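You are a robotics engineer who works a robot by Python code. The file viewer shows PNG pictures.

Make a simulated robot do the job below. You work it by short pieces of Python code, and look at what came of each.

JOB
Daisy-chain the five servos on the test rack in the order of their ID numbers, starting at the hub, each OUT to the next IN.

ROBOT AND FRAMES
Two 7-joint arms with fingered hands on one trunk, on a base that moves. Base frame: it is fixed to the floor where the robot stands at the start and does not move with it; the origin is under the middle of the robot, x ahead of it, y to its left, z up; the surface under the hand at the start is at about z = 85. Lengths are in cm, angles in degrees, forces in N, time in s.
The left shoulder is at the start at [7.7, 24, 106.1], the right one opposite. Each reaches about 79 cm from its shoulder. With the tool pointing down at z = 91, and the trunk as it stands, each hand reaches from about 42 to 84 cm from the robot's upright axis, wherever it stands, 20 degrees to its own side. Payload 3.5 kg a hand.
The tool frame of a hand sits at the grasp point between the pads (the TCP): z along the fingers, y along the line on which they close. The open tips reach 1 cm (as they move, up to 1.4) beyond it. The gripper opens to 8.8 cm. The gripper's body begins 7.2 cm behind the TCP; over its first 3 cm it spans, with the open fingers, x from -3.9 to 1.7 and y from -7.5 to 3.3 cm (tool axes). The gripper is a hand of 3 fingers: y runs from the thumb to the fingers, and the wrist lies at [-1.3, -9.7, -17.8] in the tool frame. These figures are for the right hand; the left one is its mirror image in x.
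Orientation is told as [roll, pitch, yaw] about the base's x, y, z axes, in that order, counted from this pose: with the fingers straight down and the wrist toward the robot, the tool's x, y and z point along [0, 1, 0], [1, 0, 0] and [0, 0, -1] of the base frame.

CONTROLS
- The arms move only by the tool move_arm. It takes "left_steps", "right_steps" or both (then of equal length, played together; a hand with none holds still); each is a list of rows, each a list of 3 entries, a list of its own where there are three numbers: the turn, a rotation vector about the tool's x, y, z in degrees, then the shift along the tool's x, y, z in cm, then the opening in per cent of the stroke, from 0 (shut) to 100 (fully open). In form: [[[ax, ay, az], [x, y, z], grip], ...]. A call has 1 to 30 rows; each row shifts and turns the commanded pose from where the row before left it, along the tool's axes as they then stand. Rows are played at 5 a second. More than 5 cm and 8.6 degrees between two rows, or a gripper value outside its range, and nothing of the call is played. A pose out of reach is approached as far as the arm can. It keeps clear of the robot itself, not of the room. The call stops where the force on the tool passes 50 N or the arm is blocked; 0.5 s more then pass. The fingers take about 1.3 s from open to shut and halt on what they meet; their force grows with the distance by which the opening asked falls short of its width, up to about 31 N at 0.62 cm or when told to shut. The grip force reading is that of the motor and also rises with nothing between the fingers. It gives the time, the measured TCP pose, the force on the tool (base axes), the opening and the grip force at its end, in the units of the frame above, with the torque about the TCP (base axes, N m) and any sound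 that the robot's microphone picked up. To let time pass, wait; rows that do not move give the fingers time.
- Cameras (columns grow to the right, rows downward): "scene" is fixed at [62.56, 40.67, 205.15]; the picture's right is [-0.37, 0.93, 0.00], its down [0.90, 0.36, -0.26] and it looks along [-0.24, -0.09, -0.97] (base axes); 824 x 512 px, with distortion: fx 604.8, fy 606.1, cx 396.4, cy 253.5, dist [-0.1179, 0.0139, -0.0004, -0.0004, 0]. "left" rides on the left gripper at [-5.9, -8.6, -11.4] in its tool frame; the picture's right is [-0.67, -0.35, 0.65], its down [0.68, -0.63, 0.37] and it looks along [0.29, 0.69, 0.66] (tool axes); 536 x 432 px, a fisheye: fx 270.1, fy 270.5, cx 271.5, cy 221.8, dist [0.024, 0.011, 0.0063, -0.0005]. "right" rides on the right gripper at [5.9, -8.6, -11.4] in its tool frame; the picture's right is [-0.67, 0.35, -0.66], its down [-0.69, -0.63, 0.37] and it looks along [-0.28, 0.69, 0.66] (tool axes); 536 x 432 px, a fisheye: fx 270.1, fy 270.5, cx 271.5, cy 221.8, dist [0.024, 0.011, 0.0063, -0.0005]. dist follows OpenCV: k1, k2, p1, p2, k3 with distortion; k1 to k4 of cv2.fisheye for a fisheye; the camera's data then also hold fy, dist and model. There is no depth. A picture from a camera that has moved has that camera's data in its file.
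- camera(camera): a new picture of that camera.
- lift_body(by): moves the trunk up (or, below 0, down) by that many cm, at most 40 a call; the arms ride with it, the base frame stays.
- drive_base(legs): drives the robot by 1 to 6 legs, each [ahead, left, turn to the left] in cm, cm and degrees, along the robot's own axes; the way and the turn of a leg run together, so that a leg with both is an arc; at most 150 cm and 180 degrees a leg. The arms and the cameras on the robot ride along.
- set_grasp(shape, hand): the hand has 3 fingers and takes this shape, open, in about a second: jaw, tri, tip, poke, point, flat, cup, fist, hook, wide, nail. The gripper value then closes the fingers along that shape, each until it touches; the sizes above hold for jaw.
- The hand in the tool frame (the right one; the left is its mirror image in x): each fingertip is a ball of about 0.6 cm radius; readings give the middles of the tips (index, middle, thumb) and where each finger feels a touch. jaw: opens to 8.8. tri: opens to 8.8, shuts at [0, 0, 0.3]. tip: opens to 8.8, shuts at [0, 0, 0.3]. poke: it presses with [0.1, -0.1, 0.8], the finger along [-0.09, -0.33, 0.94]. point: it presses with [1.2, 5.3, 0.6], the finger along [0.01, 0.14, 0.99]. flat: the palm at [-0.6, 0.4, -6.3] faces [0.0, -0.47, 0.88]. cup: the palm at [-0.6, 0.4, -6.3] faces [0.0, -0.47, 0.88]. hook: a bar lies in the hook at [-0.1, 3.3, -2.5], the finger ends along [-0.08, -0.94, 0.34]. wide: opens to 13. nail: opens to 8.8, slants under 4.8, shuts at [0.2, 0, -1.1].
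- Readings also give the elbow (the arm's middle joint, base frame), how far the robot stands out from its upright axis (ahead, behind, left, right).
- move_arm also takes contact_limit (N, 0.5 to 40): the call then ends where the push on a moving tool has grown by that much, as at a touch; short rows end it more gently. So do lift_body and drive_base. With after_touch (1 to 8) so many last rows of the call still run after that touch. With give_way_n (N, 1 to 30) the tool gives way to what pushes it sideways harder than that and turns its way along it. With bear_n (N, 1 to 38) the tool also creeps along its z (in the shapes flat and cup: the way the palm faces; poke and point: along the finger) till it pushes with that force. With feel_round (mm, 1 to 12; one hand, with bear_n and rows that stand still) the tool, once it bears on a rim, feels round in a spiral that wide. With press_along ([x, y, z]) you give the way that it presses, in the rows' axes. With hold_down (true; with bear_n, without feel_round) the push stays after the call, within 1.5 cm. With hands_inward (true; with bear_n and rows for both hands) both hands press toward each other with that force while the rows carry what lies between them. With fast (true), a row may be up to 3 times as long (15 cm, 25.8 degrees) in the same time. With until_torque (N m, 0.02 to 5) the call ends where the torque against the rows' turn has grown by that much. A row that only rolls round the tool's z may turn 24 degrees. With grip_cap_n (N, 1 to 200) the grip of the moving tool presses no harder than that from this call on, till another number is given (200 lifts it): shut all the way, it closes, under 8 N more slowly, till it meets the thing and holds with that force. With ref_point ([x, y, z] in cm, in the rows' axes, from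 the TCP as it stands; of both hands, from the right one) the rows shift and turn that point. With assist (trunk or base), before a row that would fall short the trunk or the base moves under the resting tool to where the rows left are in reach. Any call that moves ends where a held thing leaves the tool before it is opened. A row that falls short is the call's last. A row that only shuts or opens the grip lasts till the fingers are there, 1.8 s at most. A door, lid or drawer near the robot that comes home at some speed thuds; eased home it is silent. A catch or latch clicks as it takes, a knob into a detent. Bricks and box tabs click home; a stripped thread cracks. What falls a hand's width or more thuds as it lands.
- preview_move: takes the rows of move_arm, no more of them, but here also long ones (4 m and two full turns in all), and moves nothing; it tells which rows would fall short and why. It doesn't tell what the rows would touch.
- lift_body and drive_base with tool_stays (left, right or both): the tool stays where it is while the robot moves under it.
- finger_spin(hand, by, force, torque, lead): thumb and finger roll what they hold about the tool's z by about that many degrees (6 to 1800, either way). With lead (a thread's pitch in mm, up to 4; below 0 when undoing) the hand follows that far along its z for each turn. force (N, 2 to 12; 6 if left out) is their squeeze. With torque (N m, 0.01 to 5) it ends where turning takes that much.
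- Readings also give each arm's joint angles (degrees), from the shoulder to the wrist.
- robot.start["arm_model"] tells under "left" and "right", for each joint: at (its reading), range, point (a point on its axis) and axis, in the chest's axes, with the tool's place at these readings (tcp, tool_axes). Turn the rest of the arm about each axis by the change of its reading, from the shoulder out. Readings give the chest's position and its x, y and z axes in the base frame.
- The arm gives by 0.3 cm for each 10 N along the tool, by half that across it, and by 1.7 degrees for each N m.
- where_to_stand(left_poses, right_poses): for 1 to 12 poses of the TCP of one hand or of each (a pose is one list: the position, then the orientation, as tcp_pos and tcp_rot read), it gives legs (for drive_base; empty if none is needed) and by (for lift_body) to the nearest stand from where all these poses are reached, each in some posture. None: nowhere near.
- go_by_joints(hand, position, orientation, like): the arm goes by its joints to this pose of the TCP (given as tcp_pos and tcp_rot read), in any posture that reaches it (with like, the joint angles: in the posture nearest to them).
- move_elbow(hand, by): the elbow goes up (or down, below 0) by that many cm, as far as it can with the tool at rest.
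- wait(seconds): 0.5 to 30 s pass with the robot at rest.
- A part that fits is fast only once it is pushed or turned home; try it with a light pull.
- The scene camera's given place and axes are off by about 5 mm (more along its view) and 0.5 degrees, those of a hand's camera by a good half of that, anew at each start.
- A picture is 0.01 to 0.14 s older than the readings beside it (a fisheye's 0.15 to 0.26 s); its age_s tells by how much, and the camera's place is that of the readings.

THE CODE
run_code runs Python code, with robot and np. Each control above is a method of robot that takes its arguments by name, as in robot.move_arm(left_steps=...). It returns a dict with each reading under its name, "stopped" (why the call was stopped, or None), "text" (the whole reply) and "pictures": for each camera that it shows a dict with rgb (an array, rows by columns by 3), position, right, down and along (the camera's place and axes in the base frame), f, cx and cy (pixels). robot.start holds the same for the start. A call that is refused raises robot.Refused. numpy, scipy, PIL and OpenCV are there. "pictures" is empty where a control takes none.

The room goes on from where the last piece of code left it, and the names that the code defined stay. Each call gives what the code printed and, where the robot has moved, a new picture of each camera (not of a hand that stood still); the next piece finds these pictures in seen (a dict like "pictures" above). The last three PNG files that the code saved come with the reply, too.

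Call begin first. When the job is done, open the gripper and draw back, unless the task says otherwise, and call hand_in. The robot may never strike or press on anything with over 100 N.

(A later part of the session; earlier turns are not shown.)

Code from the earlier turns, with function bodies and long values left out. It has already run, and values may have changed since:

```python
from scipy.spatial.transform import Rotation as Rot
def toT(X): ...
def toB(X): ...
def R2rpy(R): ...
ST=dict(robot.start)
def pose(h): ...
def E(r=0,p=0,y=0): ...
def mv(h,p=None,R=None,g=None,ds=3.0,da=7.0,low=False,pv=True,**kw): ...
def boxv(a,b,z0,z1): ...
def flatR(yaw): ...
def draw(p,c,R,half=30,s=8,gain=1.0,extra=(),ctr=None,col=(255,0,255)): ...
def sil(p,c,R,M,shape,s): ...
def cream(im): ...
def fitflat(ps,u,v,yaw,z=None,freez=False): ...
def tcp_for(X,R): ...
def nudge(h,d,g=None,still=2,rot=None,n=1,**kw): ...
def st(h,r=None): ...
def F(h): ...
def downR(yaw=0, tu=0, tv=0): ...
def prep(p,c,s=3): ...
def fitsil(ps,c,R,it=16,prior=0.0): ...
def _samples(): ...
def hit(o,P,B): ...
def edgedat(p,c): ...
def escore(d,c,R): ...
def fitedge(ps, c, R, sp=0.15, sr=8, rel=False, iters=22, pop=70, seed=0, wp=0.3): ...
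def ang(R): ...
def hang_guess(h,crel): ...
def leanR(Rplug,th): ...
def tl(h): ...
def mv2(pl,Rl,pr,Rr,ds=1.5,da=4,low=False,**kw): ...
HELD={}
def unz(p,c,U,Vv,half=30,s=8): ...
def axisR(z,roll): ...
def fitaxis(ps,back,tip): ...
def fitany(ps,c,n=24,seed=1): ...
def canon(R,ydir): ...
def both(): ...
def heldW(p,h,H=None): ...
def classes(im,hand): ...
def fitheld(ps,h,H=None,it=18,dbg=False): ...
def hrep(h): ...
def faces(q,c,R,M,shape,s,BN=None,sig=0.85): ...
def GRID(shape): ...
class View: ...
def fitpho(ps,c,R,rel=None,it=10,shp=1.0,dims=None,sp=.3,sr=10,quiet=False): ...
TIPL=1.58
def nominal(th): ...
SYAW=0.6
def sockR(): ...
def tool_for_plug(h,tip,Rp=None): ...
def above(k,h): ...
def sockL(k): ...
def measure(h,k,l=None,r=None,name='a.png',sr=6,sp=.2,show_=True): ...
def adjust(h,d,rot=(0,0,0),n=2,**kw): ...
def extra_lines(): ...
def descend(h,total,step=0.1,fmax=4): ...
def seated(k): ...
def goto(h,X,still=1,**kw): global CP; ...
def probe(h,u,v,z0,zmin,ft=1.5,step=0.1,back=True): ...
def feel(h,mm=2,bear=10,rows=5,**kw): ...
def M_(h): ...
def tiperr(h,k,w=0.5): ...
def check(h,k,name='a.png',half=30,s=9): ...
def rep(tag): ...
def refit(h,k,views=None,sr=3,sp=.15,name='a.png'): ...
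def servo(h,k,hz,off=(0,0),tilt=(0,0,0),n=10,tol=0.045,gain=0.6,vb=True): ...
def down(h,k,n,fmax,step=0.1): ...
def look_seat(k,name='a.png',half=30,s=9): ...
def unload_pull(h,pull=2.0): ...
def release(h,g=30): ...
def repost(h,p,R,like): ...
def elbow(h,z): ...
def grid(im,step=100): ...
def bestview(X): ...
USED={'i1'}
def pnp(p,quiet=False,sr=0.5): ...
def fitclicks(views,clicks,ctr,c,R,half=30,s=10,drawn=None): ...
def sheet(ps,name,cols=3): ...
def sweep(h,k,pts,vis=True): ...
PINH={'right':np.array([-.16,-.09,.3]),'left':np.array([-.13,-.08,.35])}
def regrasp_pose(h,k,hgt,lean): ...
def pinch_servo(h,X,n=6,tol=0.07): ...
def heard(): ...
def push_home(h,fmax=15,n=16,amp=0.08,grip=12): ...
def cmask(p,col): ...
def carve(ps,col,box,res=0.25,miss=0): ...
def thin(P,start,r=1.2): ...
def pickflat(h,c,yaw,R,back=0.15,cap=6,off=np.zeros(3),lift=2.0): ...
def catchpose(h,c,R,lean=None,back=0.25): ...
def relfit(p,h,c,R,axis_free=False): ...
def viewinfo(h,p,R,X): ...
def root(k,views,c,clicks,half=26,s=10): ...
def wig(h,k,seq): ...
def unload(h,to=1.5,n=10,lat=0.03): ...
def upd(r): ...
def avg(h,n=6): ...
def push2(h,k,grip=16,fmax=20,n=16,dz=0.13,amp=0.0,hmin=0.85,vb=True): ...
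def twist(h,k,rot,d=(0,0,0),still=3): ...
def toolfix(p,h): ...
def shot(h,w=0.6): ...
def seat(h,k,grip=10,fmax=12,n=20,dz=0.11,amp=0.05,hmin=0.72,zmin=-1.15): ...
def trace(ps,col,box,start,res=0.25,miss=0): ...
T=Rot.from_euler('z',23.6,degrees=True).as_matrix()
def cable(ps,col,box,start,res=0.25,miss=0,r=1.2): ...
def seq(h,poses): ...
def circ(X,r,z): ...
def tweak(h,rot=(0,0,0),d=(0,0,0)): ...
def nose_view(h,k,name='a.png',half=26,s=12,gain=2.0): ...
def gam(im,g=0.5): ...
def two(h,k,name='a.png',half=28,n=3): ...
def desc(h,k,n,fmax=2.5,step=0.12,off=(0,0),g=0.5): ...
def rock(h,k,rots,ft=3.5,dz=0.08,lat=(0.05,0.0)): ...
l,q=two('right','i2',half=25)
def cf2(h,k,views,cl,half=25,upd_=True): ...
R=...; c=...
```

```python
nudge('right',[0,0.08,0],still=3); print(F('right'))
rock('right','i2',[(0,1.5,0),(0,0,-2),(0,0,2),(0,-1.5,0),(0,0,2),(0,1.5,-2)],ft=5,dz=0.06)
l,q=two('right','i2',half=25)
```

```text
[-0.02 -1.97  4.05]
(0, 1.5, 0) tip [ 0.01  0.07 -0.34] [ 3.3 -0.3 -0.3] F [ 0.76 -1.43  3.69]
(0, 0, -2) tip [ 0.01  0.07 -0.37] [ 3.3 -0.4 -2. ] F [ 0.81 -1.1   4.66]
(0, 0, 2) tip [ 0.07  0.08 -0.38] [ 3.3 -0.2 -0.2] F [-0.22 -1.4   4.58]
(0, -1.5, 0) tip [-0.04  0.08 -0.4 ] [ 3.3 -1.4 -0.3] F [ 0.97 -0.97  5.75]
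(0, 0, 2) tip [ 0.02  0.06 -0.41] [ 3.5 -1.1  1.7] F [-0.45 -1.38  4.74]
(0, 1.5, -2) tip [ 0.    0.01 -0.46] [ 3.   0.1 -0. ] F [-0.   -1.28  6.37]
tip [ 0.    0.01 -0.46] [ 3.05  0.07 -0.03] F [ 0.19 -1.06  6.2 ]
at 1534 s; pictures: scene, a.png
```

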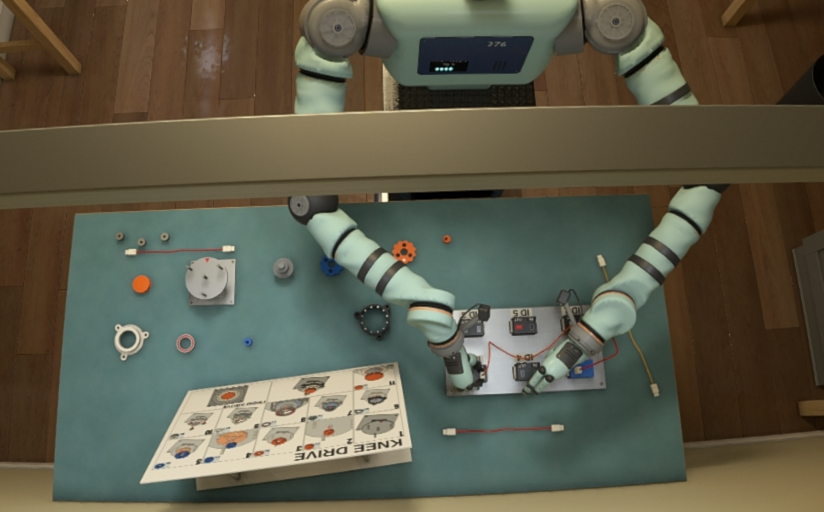

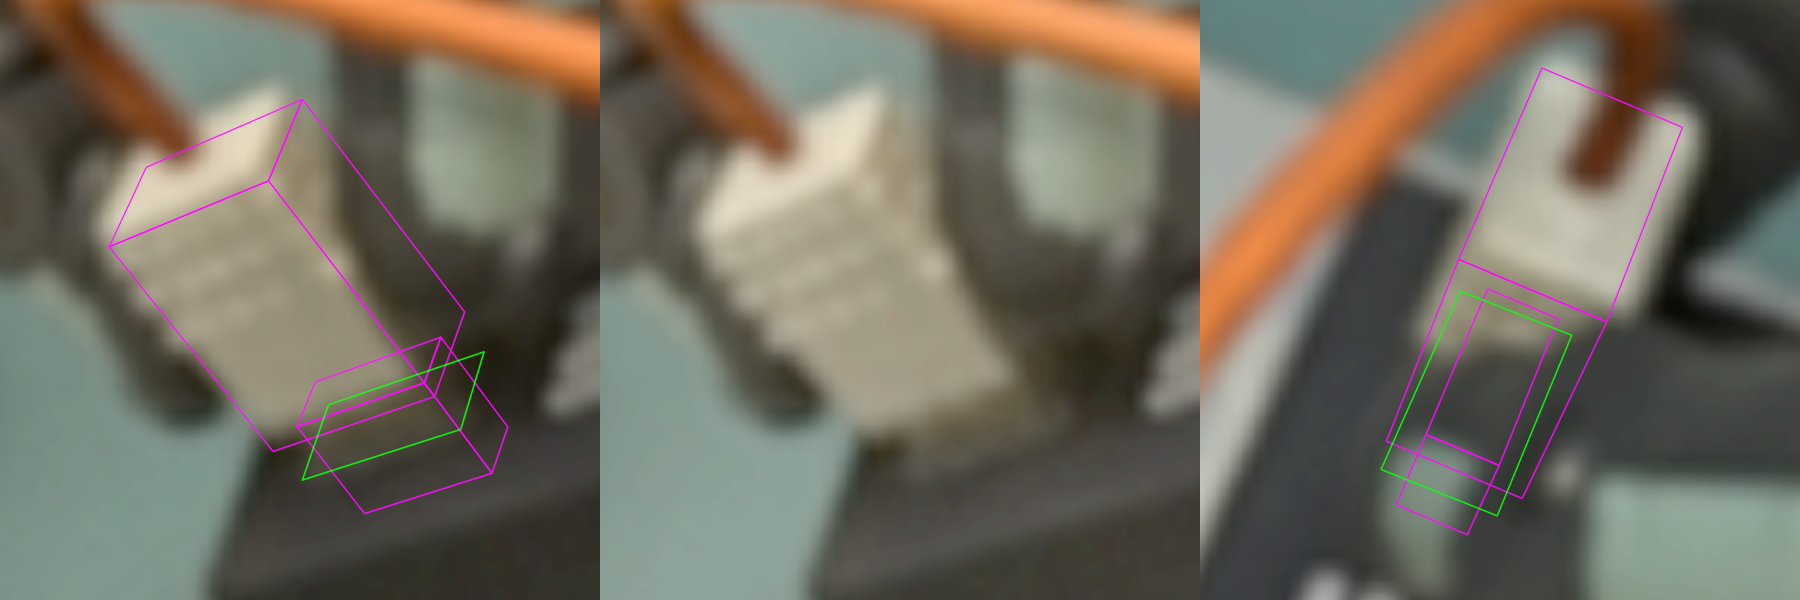

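```python
unload('right',to=2.5)
r=nudge('right',[0,0,0],g=22,still=4); print(F('right'),ST['right_opening'])
l,q=look_seat('i2',half=28,s=10)
```

```text
[ 0.67 -1.12  4.94]; [ 0.28 -0.61  1.62]; 
[-0.   -0.11  0.39] 1.87
at 1539 s; pictures: scene, right, a.png
```

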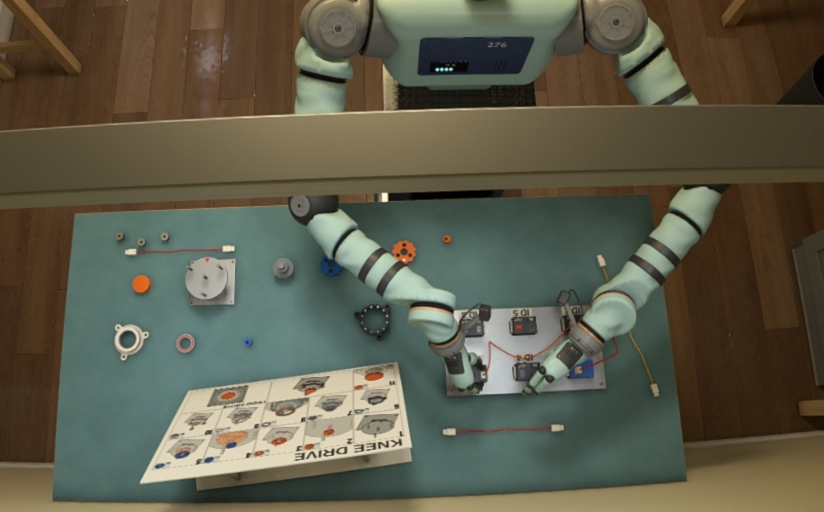

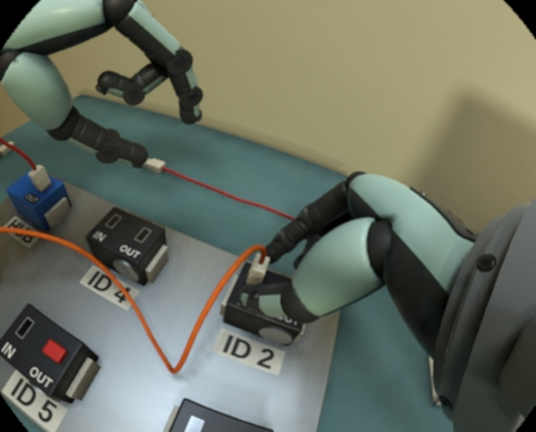

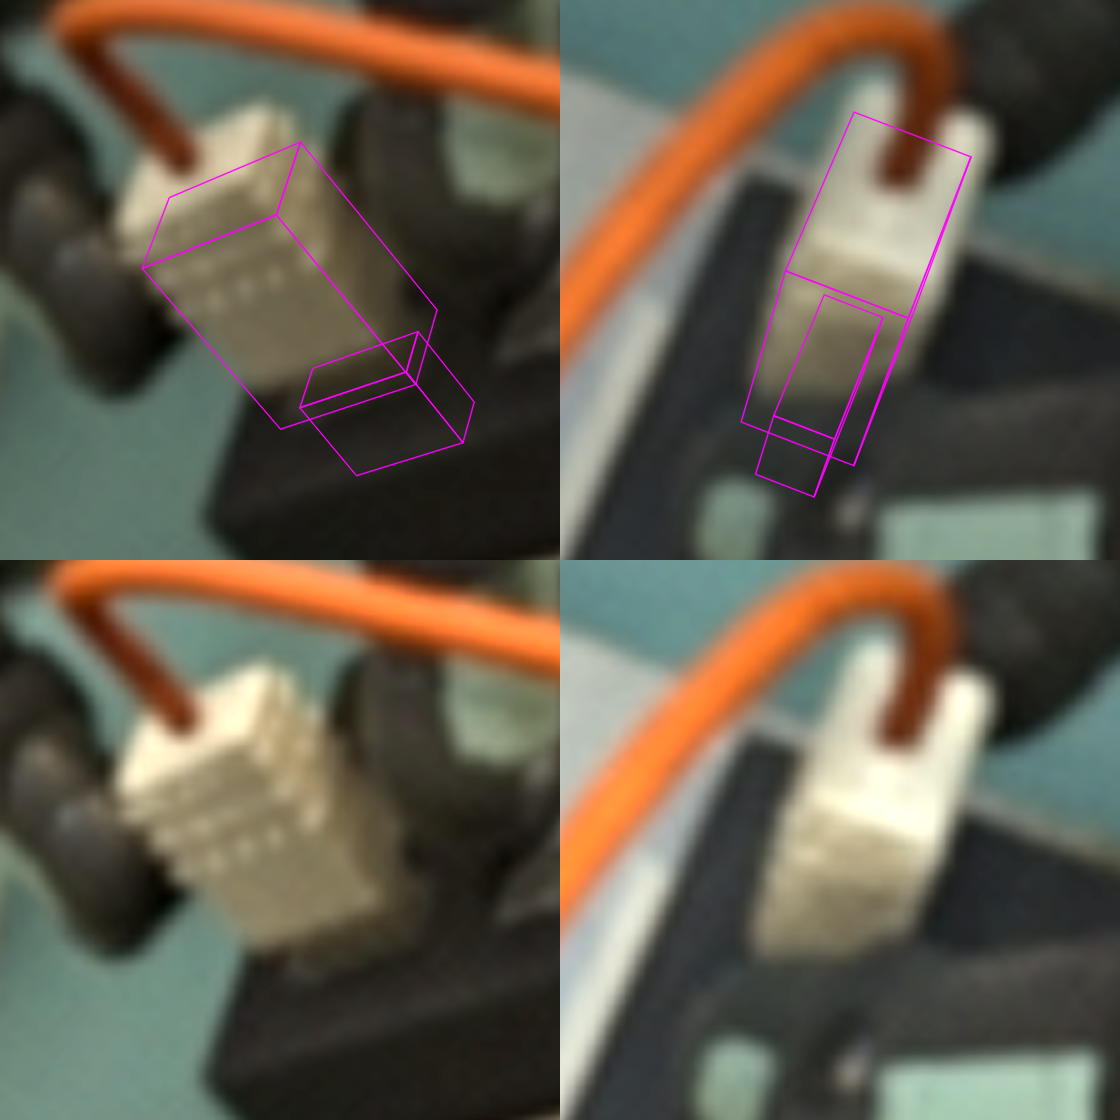

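```python
pinch_servo('right',above('i2',1.5)+[0.0,0.0,0])
l,q=look_seat('i2',half=34,s=8)
```

```text
pinch err [-0.02 -0.34 -0.47]
pinch err [-0.04 -0.06 -0.07]
pinch err [ 0.   -0.02 -0.03]
at 1542 s; pictures: scene, right, a.png
```

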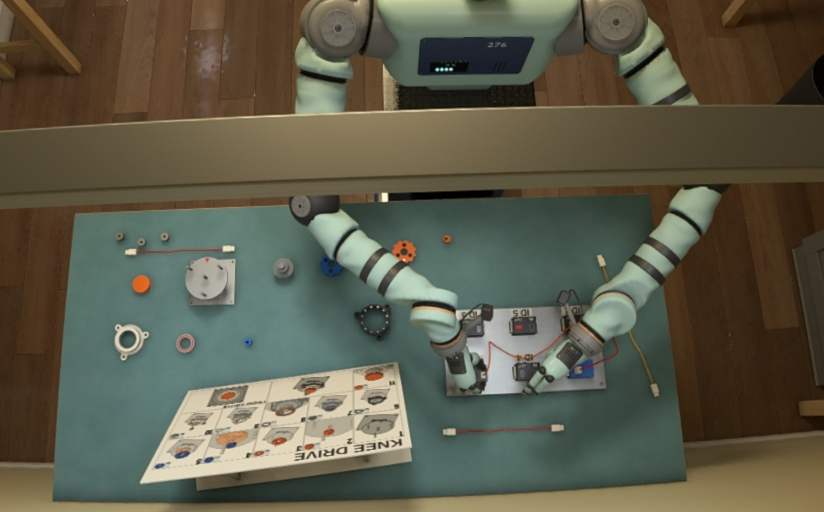

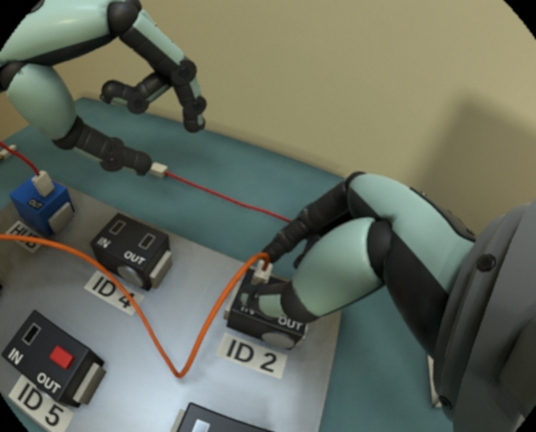

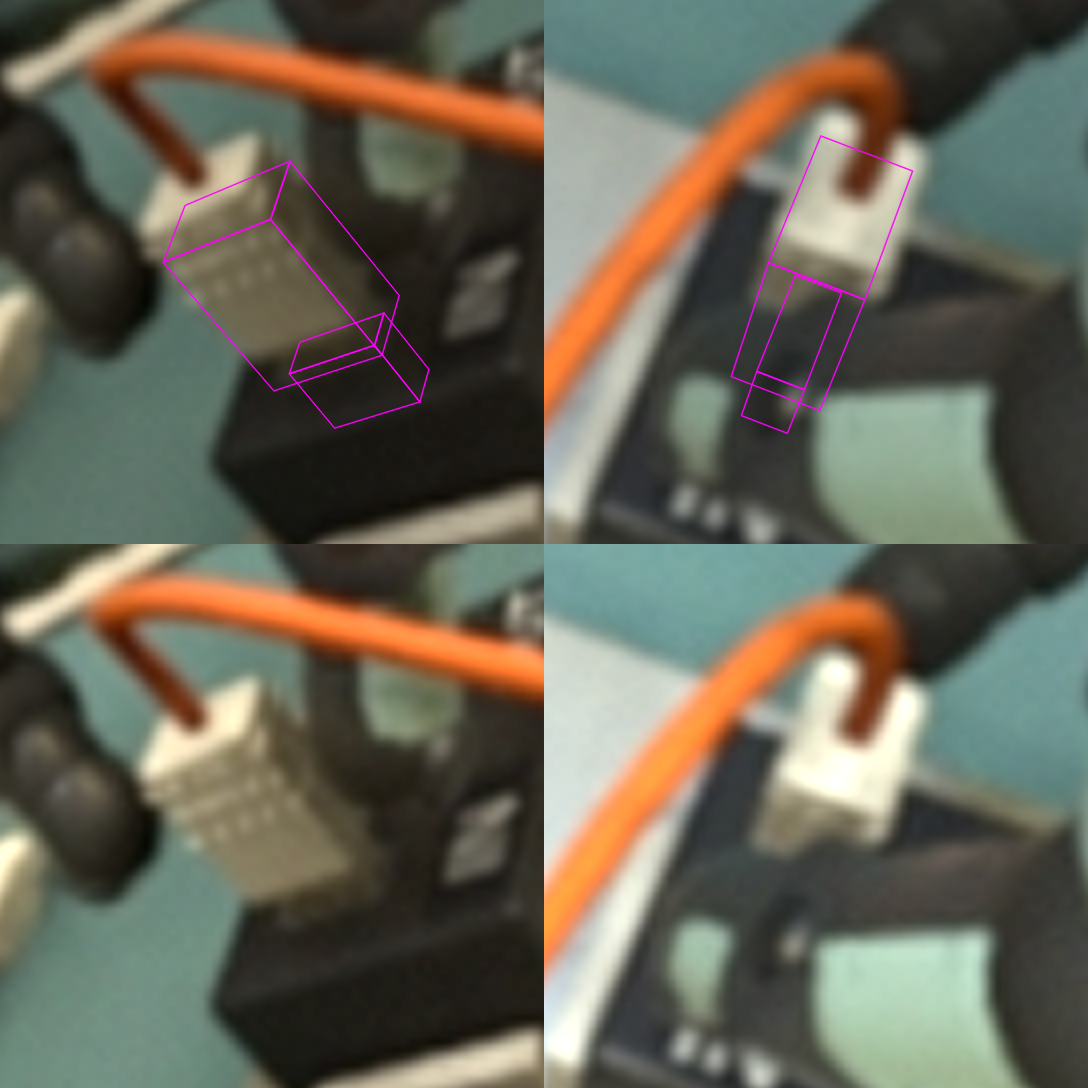

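```python
r=nudge('right',[0,0,0],g=0,still=5,grip_cap_n=6); print(F('right'),ST['right_opening'],ST['right_grip_force'] if 'right_grip_force' in ST else '')
q=pnp(shot('right',0.5),True); t,Q=toolfix(q,'right'); c,R=above('i2',1.22),sockR(); HELD['right']=(Q.T@(c-t),Q.T@R)
print(seat('right','i2',grip=9,fmax=11.5))
l,q=look_seat('i2',half=28,s=10)
```

```text
[-0.39 -0.02  0.12] 0.69 
0 tip [-0.07 -0.01 -0.39] pinch h 1.43 F [0.59 0.6  1.04] open 0.67
1 tip [ 0.02 -0.03 -0.44] pinch h 1.39 F [-0.33  0.6   3.  ] open 0.67
2 tip [-0.03 -0.01 -0.46] pinch h 1.37 F [ 0.42 -0.58  3.89] open 0.68
3 tip [ 0.04 -0.03 -0.51] pinch h 1.32 F [-0.92 -0.11  4.85] open 0.68
4 tip [-0.02 -0.06 -0.57] pinch h 1.25 F [0.65 0.16 6.79] open 0.69
5 tip [ 0.01 -0.03 -0.61] pinch h 1.21 F [ 0.29 -0.14  7.74] open 0.79
6 tip [-0.05 -0.   -0.66] pinch h 1.16 F [0.88 0.09 9.39] open 0.8
*** ['heard: snap']
7 tip [-0.02 -0.06 -0.85] pinch h 0.98 F [0.15 0.72 6.83] open 0.8
8 tip [-0.08 -0.05 -0.95] pinch h 0.87 F [0.65 0.27 7.24] open 0.8
9 tip [ 0.05 -0.02 -0.98] pinch h 0.85 F [-2.76  0.11  8.35] open 0.86
10 tip [-0.09 -0.04 -1.02] pinch h 0.81 F [ 0.18  0.58 10.37] open 0.92
11 tip [-0.07 -0.06 -1.05] pinch h 0.78 F [-1.35  0.35 11.65] open 0.93
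True
at 1557 s; pictures: scene, right, a.png
```

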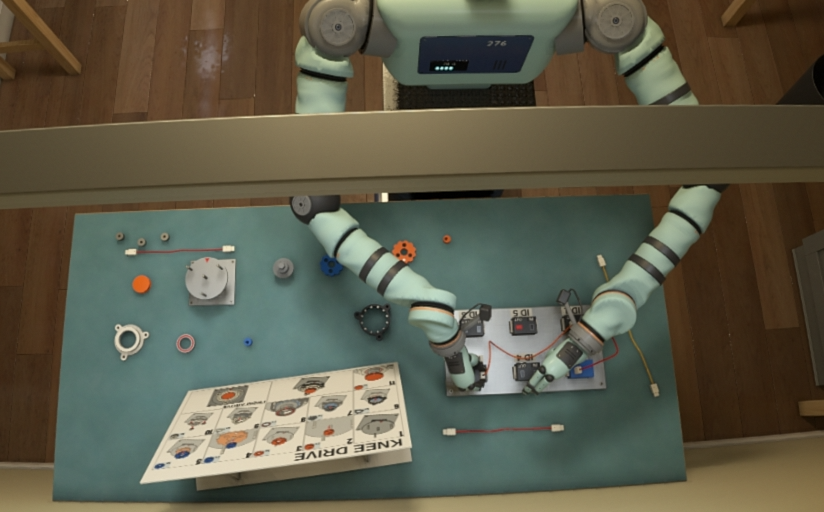

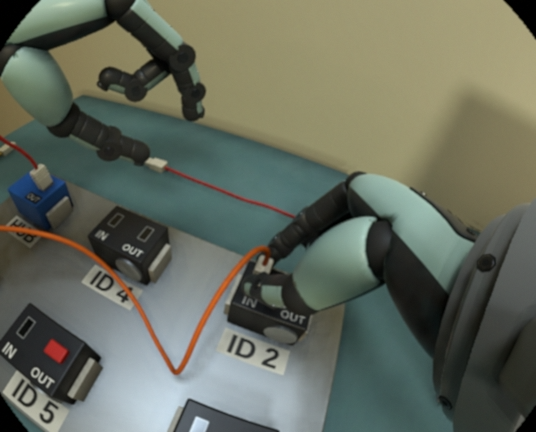

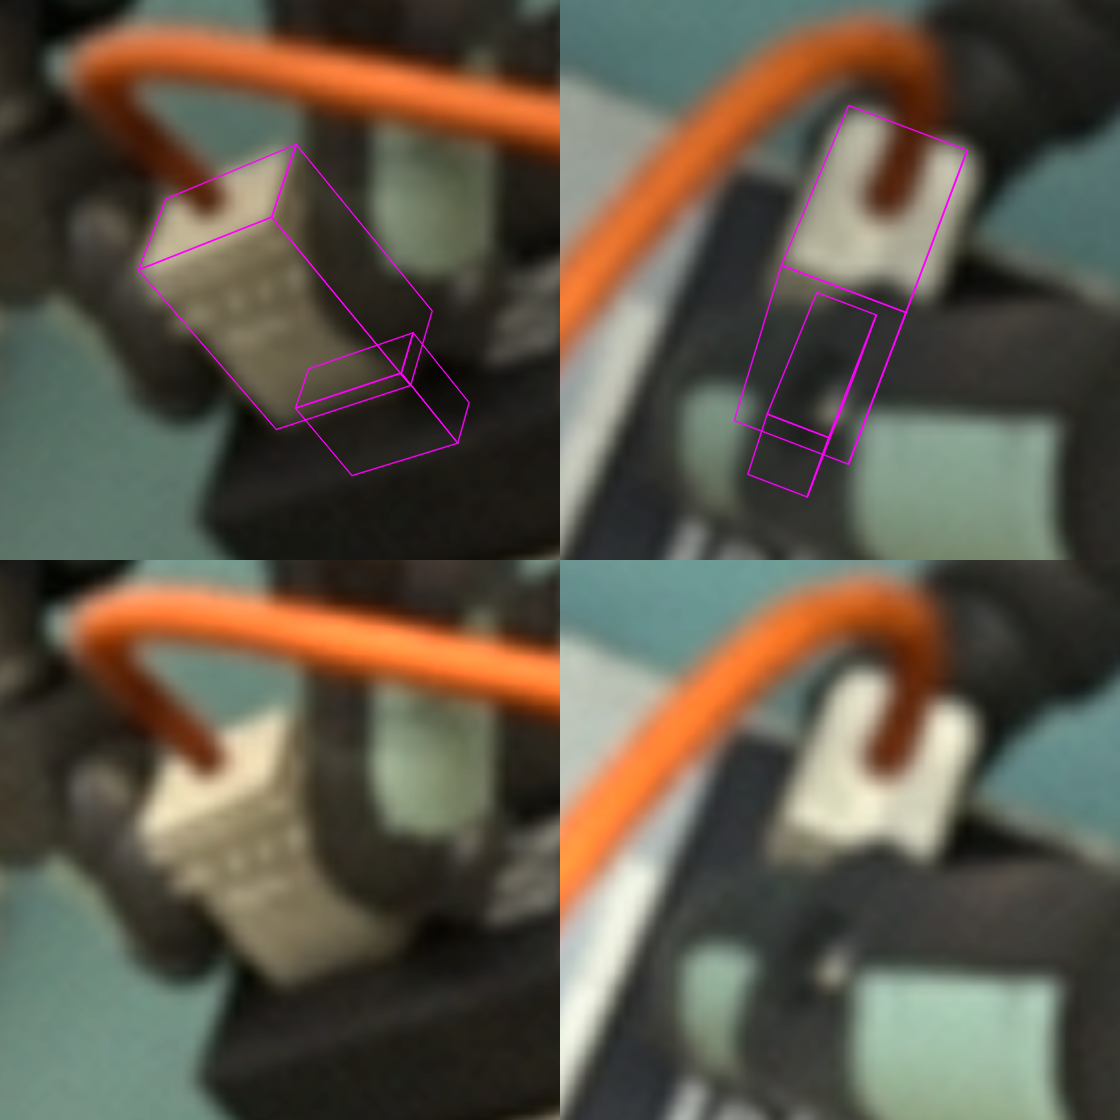

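```python
unload('right',to=4)
r=nudge('right',[0,0,0],g=30,still=4); print(F('right'),ST['right_opening'])
t,Q=pose('right'); mv('right',t+[0,-1.5,1.5],ds=1,low=True); mv('right',t+[0,-3.5,4],ds=2,low=True)
USED.add('i2')
l,q=look_seat('i2',half=28,s=10)
```

```text
[-0.4  0.5  8.8]; [-0.34  1.42  5.71]; [-0.01  1.43  3.44]; 
[-0.05  0.32  1.17] 2.81
at 1564 s; pictures: scene, right, a.png
```

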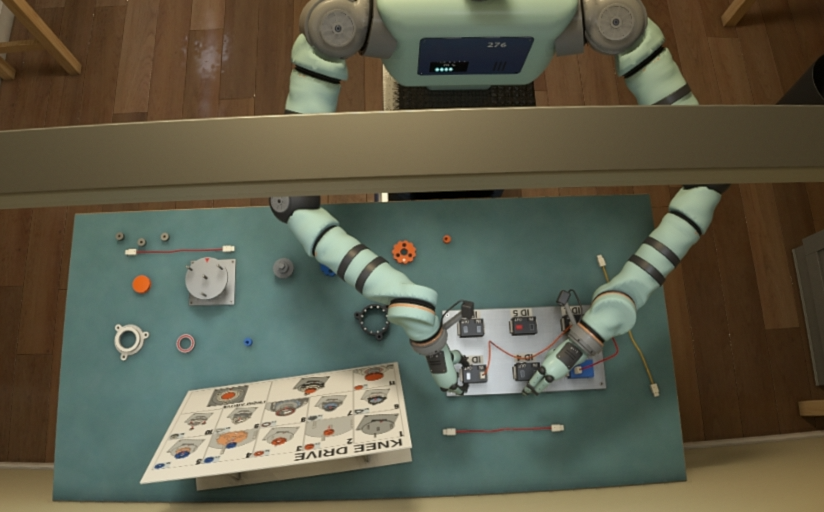

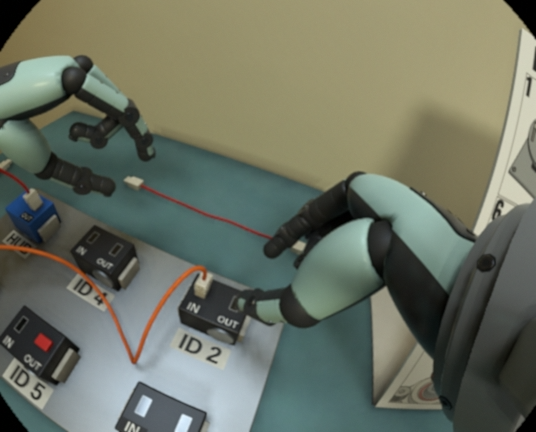

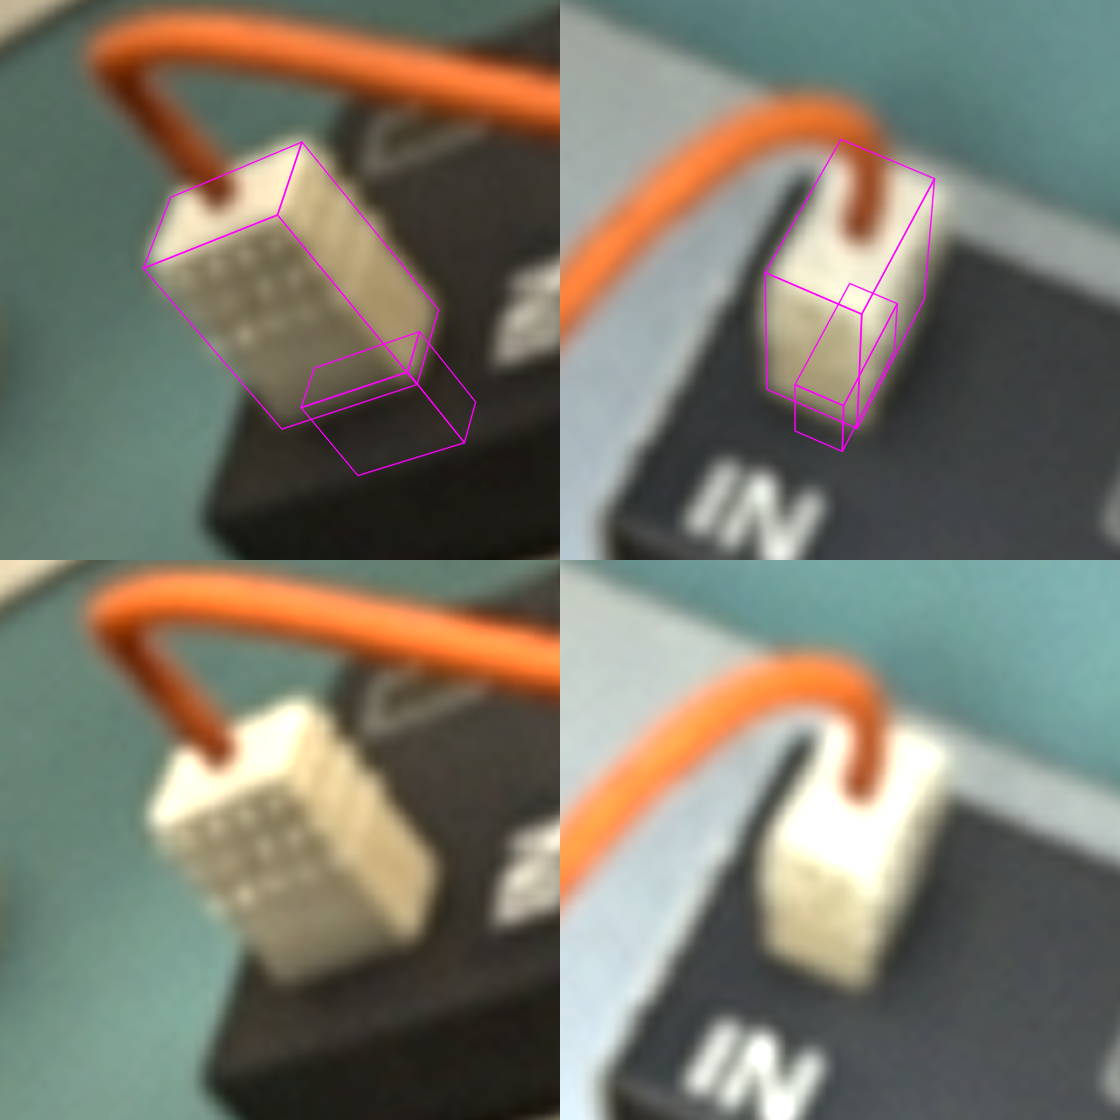

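```python
mv('right',[64,23,100],E(25,-10,0))
mv('left',[69,40,101],E(0,-25,-20))
print(ST['left_joint angles'],ST['right_joint angles'],toT(ST['left_elbow']),toT(ST['right_elbow']))
print({k:v for k,v in ST.items() if 'chest' in k or 'trunk' in k or 'stand' in k or 'base' in k})
print(seq('left',[([74,43,100],E(20,-10,0)),([77.7,43,92],E(45,0,0)),([77.7,43,86],E(45,0,0))]))
def wts(L=None,R=None):
    f=lambda ps:[toB(np.array(p,float)).tolist()+R2rpy(T@Q).tolist() for p,Q in ps]
    kw={}
    if L: kw['left_poses']=f(L)
    if R: kw['right_poses']=f(R)
    r=robot.where_to_stand(**kw); print(r['text'] if isinstance(r,dict) and 'text' in r else r)
wts(L=[([77.7,43,86],E(45,0,0)),([77.7,43,100],E(45,0,0))])
wts(R=[([77.7,22.2,86],E(-45,0,0)),([77.7,22.2,100],E(-45,0,0))])
for j in robot.start['arm_model']['left']['joints'] if 'joints' in robot.start['arm_model']['left'] else []: print(j['range'])
```

```text
[85.1, 59.2, -88.3, 98.9, 33.7, -40.5, 93.3] [57.6, 37.2, -45.0, 101.0, 53.9, -75.4, 93.1] [ 36.73  67.75 122.25] [ 35.84  -9.53 107.  ]
{'trunk travel left (down, up)': [-27.2, 18.2], 'stands out': [65.6, 24.5, 48.7, 43.1], 'chest position': [-4.95, 27.07, 119.51], 'chest axes': [[0.9123, 0.3989, -0.0929], [-0.4006, 0.9163, -0.0001], [0.0851, 0.0373, 0.9957]]}
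(False, 'left hand would fall short: row 5, 6 (row 5: the arm is stretched; short by 1.6 cm and 5.0 degrees; the last pose is in reach with the trunk moved by -15.0 cm; with assist the robot looks for a place from which the rows are in reach)')
legs: [[7.5, 0.0, 0.0]]
by: -20.0
legs: [[15.0, 7.5, 0.0]]
by: -10.0
at 1566 s; pictures: scene, right, left
```

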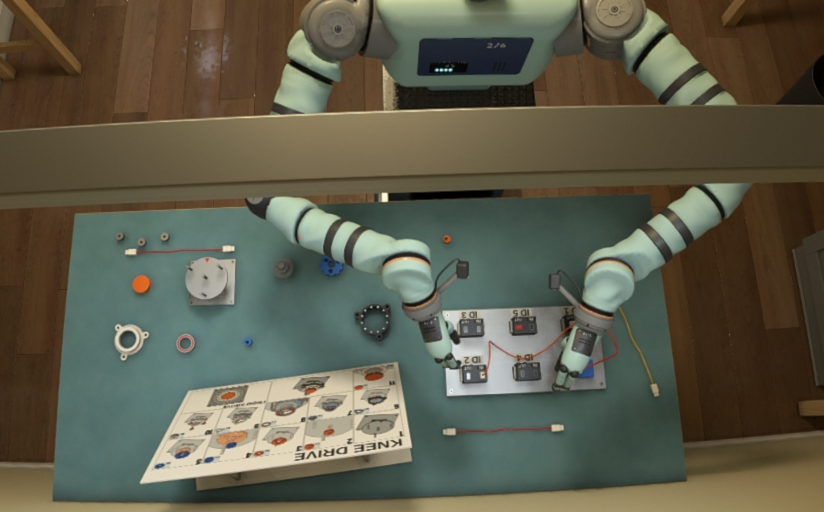

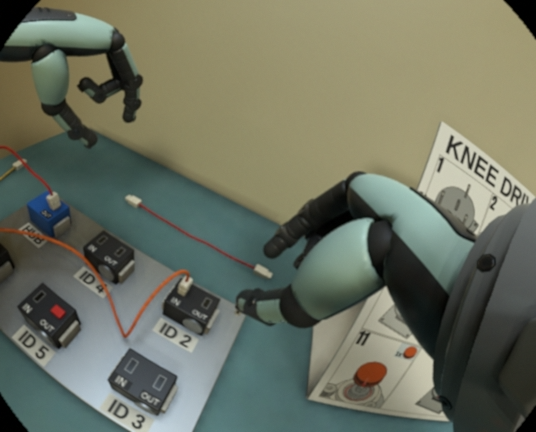

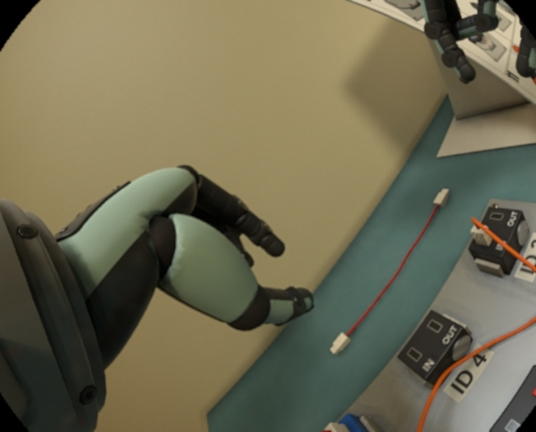

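```python
r=upd(robot.lift_body(by=-12,tool_stays='both')); print(r['stopped'],pose('left')[0],pose('right')[0])
print(ST['left_joint angles'],ST['right_joint angles'],toT(ST['left_elbow']),toT(ST['right_elbow']),ST['chest position'])
for rl in (0,10,-10): print(seq('left',[([75,43,98],E(rl,-10,0)),([77.7,43,92],E(rl,0,0)),([77.7,43,85.8],E(rl,0,0))]))
l=pnp(shot('left',0.6)); r=pnp(shot('right',0))
cA,yA=fitflat([l,r],77.7,43.2,90); print(cA,yA)
cB,yB=fitflat([l,r],77.7,22.2,-90); print(cB,yB)
sheet([draw(p,c,flatR(y),half=22,s=10,gain=1.2) for c,y in((cA,yA),(cB,yB)) for p in (l,r)],'a.png',4)
```

```text
None [ 68.88  39.88 101.25] [ 64.12  22.8  100.13]
[110.3, 72.8, -88.2, 112.3, 58.8, -49.4, 85.4] [76.6, 44.1, -36.6, 112.9, 75.2, -98.7, 106.4] [ 37.21  70.13 117.32] [ 42.8   -9.9  100.76] [-0.86, 28.72, 107.29]
(True, 'every row is in reach')
(True, 'every row is in reach')
(True, 'every row is in reach')
pnp left ['o2', 'i4', 'o4', 'L4', 'To2', 'Ti4', 'To4'] [ 0.13  0.    0.1  -0.02 -0.01  0.06] rms 0.05
pnp right ['o2', 'i3', 'o3', 'i4', 'o4', 'i5', 'L2', 'L4', 'L5', 'Toh', 'Ti2', 'To2', 'Ti3', 'To3', 'Ti4', 'To4', 'Ti5', 'To5'] [ 0.01 -0.02  0.03  0.04  0.05 -0.08] rms 0.07
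[78.2  42.93 85.28] 90.01884835061726
[78.28 22.43 85.28] -88.58494138937546
at 1569 s; pictures: scene, a.png
```

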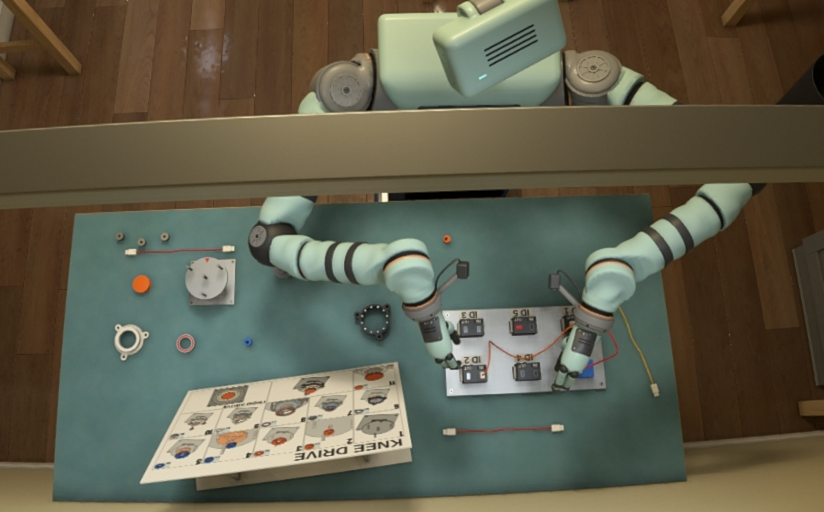

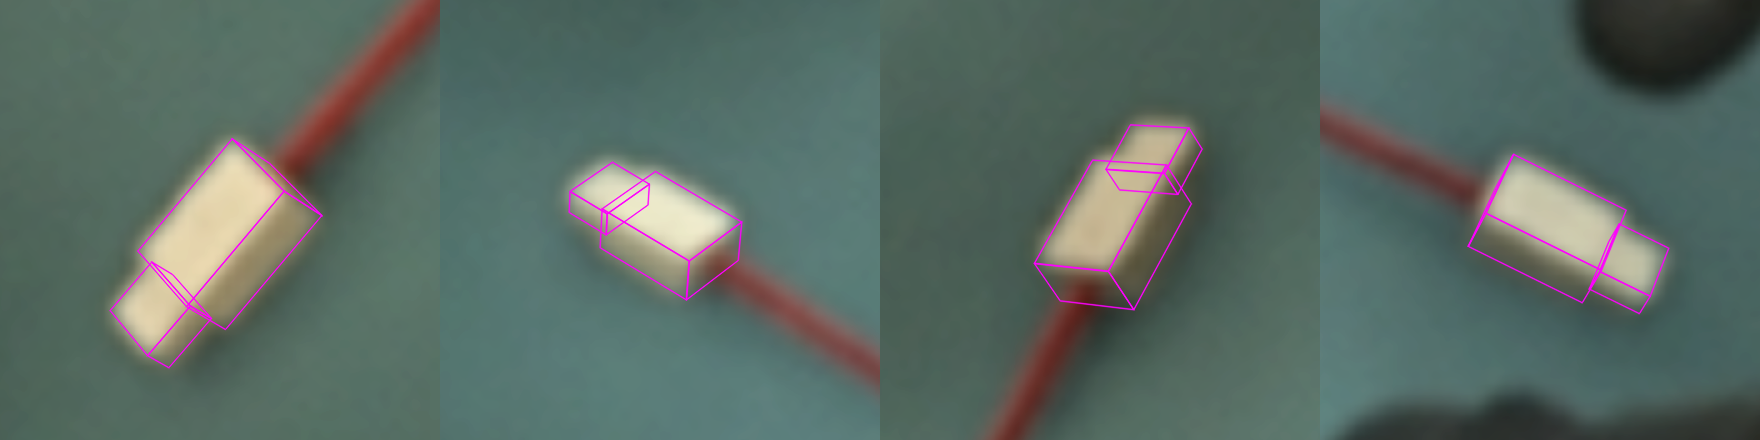

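```python
Rp=E(10,0,0)
mv('left',[76,43,99],E(5,-8,0),g=30)
mv('left',[78.2,42.7,92],Rp)
mv('left',[78.2,42.7,88.5],Rp,ds=1.5)
l=pnp(shot('left',0.6)); r=pnp(shot('right',0))
cA,yA=fitflat([l,r],cA[0],cA[1],90); print(cA,yA)
t,Q=toolfix(l,'left'); print(t,pose('left')[0],t+Q@PINH['left'])
sheet([draw(p,cA,flatR(yA),half=45,s=6,gain=1.2) for p in (l,r)],'a.png',2)
```

```text
pnp: no features
pnp right ['o2', 'i3', 'o3', 'i4', 'o4', 'i5', 'L2', 'L4', 'L5', 'Toh', 'Ti2', 'To2', 'Ti3', 'To3', 'Ti4', 'To4', 'Ti5', 'To5'] [-0.04  0.01  0.06  0.02  0.09 -0.02] rms 0.07
[78.16 42.99 85.28] 85.10141393535696
[78.11 42.67 88.44] [78.15 42.7  88.31] [78.03 42.6  88.08]
at 1574 s; pictures: scene, left, a.png
```

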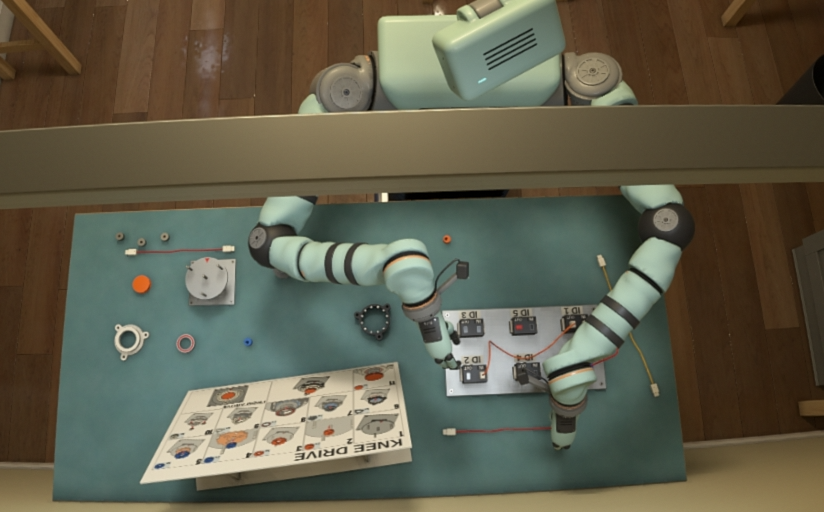

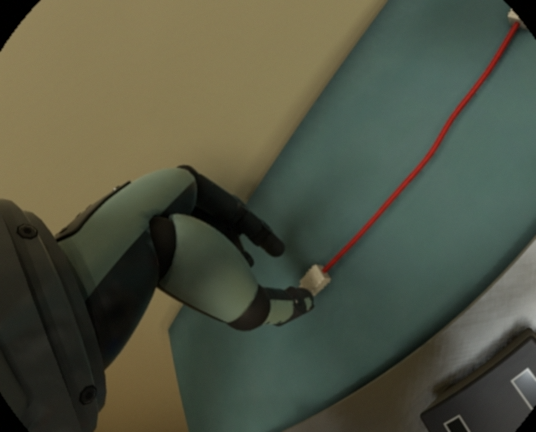

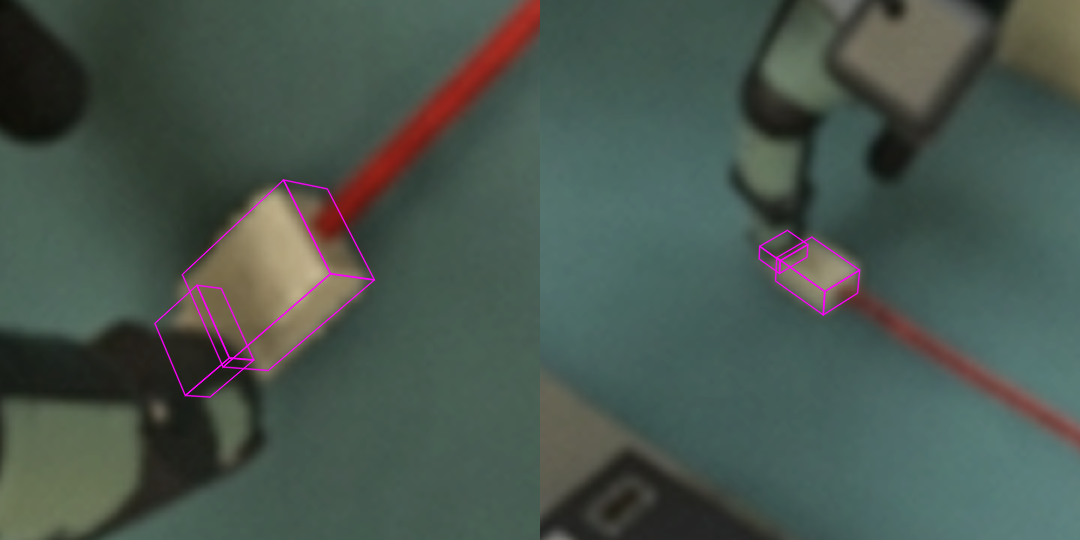

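```python
pickflat('left',[78.18,42.95,85.28],90,Rp,back=0.15,cap=6)
l=shot('left',0.6); r=pnp(shot('right',0),True)
t,Q=toolfix(l,'left'); X=t+Q@PINH['left']
sheet([draw(p,X,None,half=45,s=6,gain=1.3) for p in (l,r)],'a.png',2)
```

```text
pos err [-0.07  0.13  0.07]
STOP stopped in row 12 (left hand): the force on the tool changed by as much as was asked; the commanded pose now lies on the row's line, as far along as the tool got
[78.18 42.71 86.17] [ 9.7 -0.3 -0.1] F [-0.58 -0.07  0.5 ] open 2.57 g 0.1 tips [ 0.05  1.94  0.29 -0.03 -2.    0.28] []
[78.19 42.71 86.17] [ 9.6 -0.3 -0.1] F [-0.08  0.08  0.24] open 0.78 g 6.1 tips [ 0.    1.03  0.34 -0.02 -0.93  0.18] ['left_touch: [[0.02, 0.63, 0.31], -, [0.08, -0.63, 0.19]]']
[78.06 42.77 88.07] [ 9.6 -0.3 -0.1] F [-0.09 -0.26 -0.2 ] open 0.78 g 6.1 tips [ 0.    1.03  0.34 -0.02 -0.93  0.18] ['left_touch: [[0.0, 0.77, 0.34], -, [-0.05, -0.59, 0.14]]']
at 1583 s; pictures: scene, left, a.png
```

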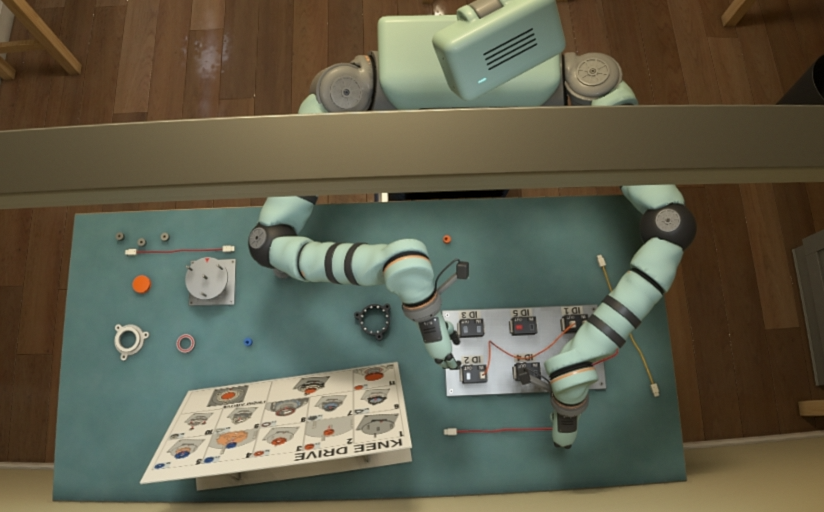

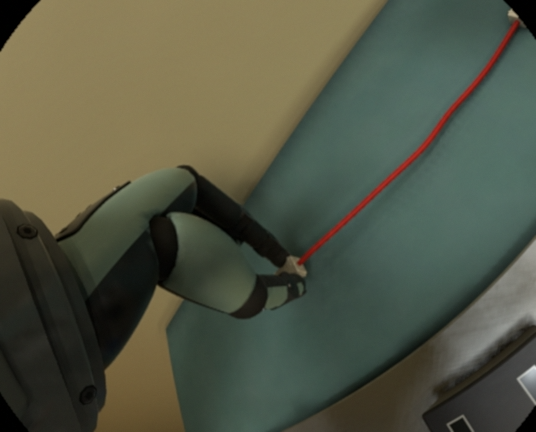

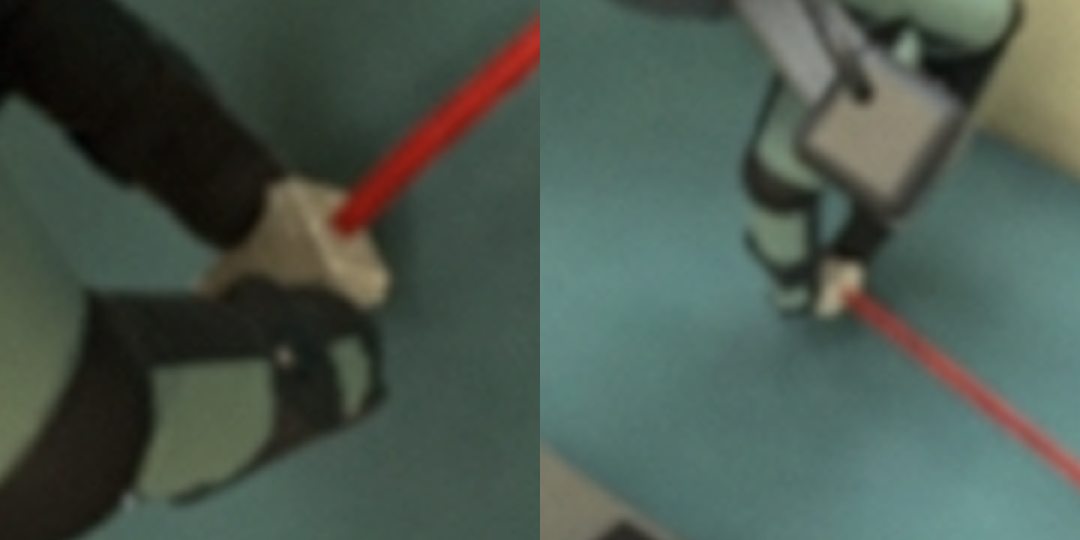

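```python
mv('left',[78,40,97],E(20,0,0),ds=1.5)
mv('left',[77,36,108],E(35,-5,0),ds=1.5)
r=upd(robot.lift_body(by=12,tool_stays='right')); print(r['stopped'],pose('left')[0],R2rpy(pose('left')[1]),pose('right')[0]); st('left')
print(ST['left_joint angles'],ST['right_joint angles'],toT(ST['left_elbow']),toT(ST['right_elbow']))
```

```text
None [ 77.14  35.99 115.03] [35.3 -5.2  0.3] [64.16 22.62 99.93]
[ 77.14  35.99 115.03] [35.3 -5.2  0.3] F [ 0.7  -0.64 -0.2 ] open 0.75 g 5.9 tips [ 0.    1.03  0.34 -0.02 -0.93  0.18] ['left_touch: [[0.0, 0.6, 0.31], -, [-0.08, -0.55, 0.3]]']
[118.9, 14.1, -96.6, 26.9, 97.9, -93.7, 56.5] [63.4, 39.6, -41.3, 106.5, 61.2, -84.6, 97.4] [ 41.27  41.24 125.45] [ 38.54  -9.65 104.08]
at 1590 s; pictures: scene, left
```

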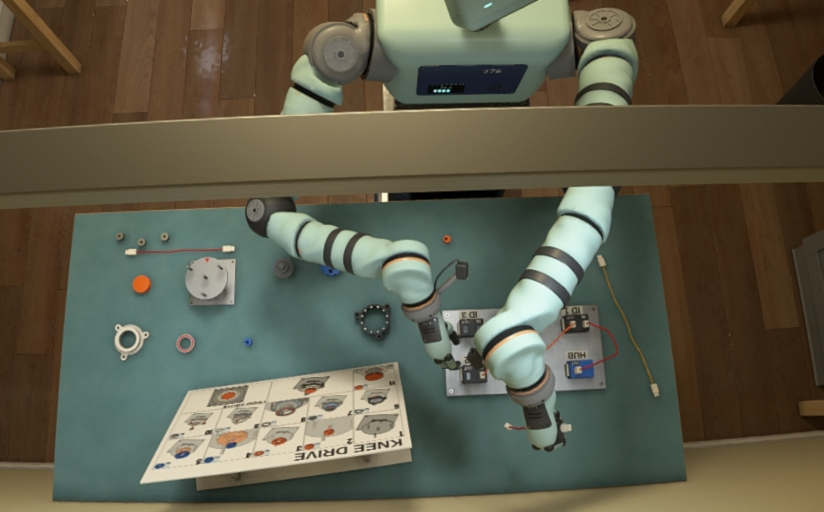

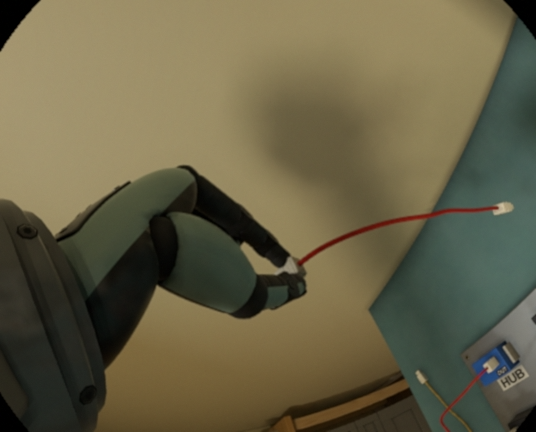

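```python
mv('right',[50,20,99],E(30,0,0))
mv('left',[62,40,117],E(35,-5,0),ds=2)
mv('left',[49,42,116],E(35,0,0),ds=2)
print(ST['left_joint angles'],ST['right_joint angles'],toT(ST['left_elbow']),toT(ST['right_elbow']))
upd(robot.wait(seconds=2))
l=pnp(shot('left',0.6),True); r=pnp(shot('right',0),True)
sheet([l,r],'a.png',2)
```

```text
[146.7, 55.0, -106.7, 121.0, 127.7, -113.3, 109.9] [54.1, 51.1, -38.8, 135.1, 74.3, -97.0, 119.3] [ 31.11  58.79 140.54] [ 33.98 -15.73 103.8 ]
pnp: no features
at 1601 s; pictures: scene, right, left, a.png
```

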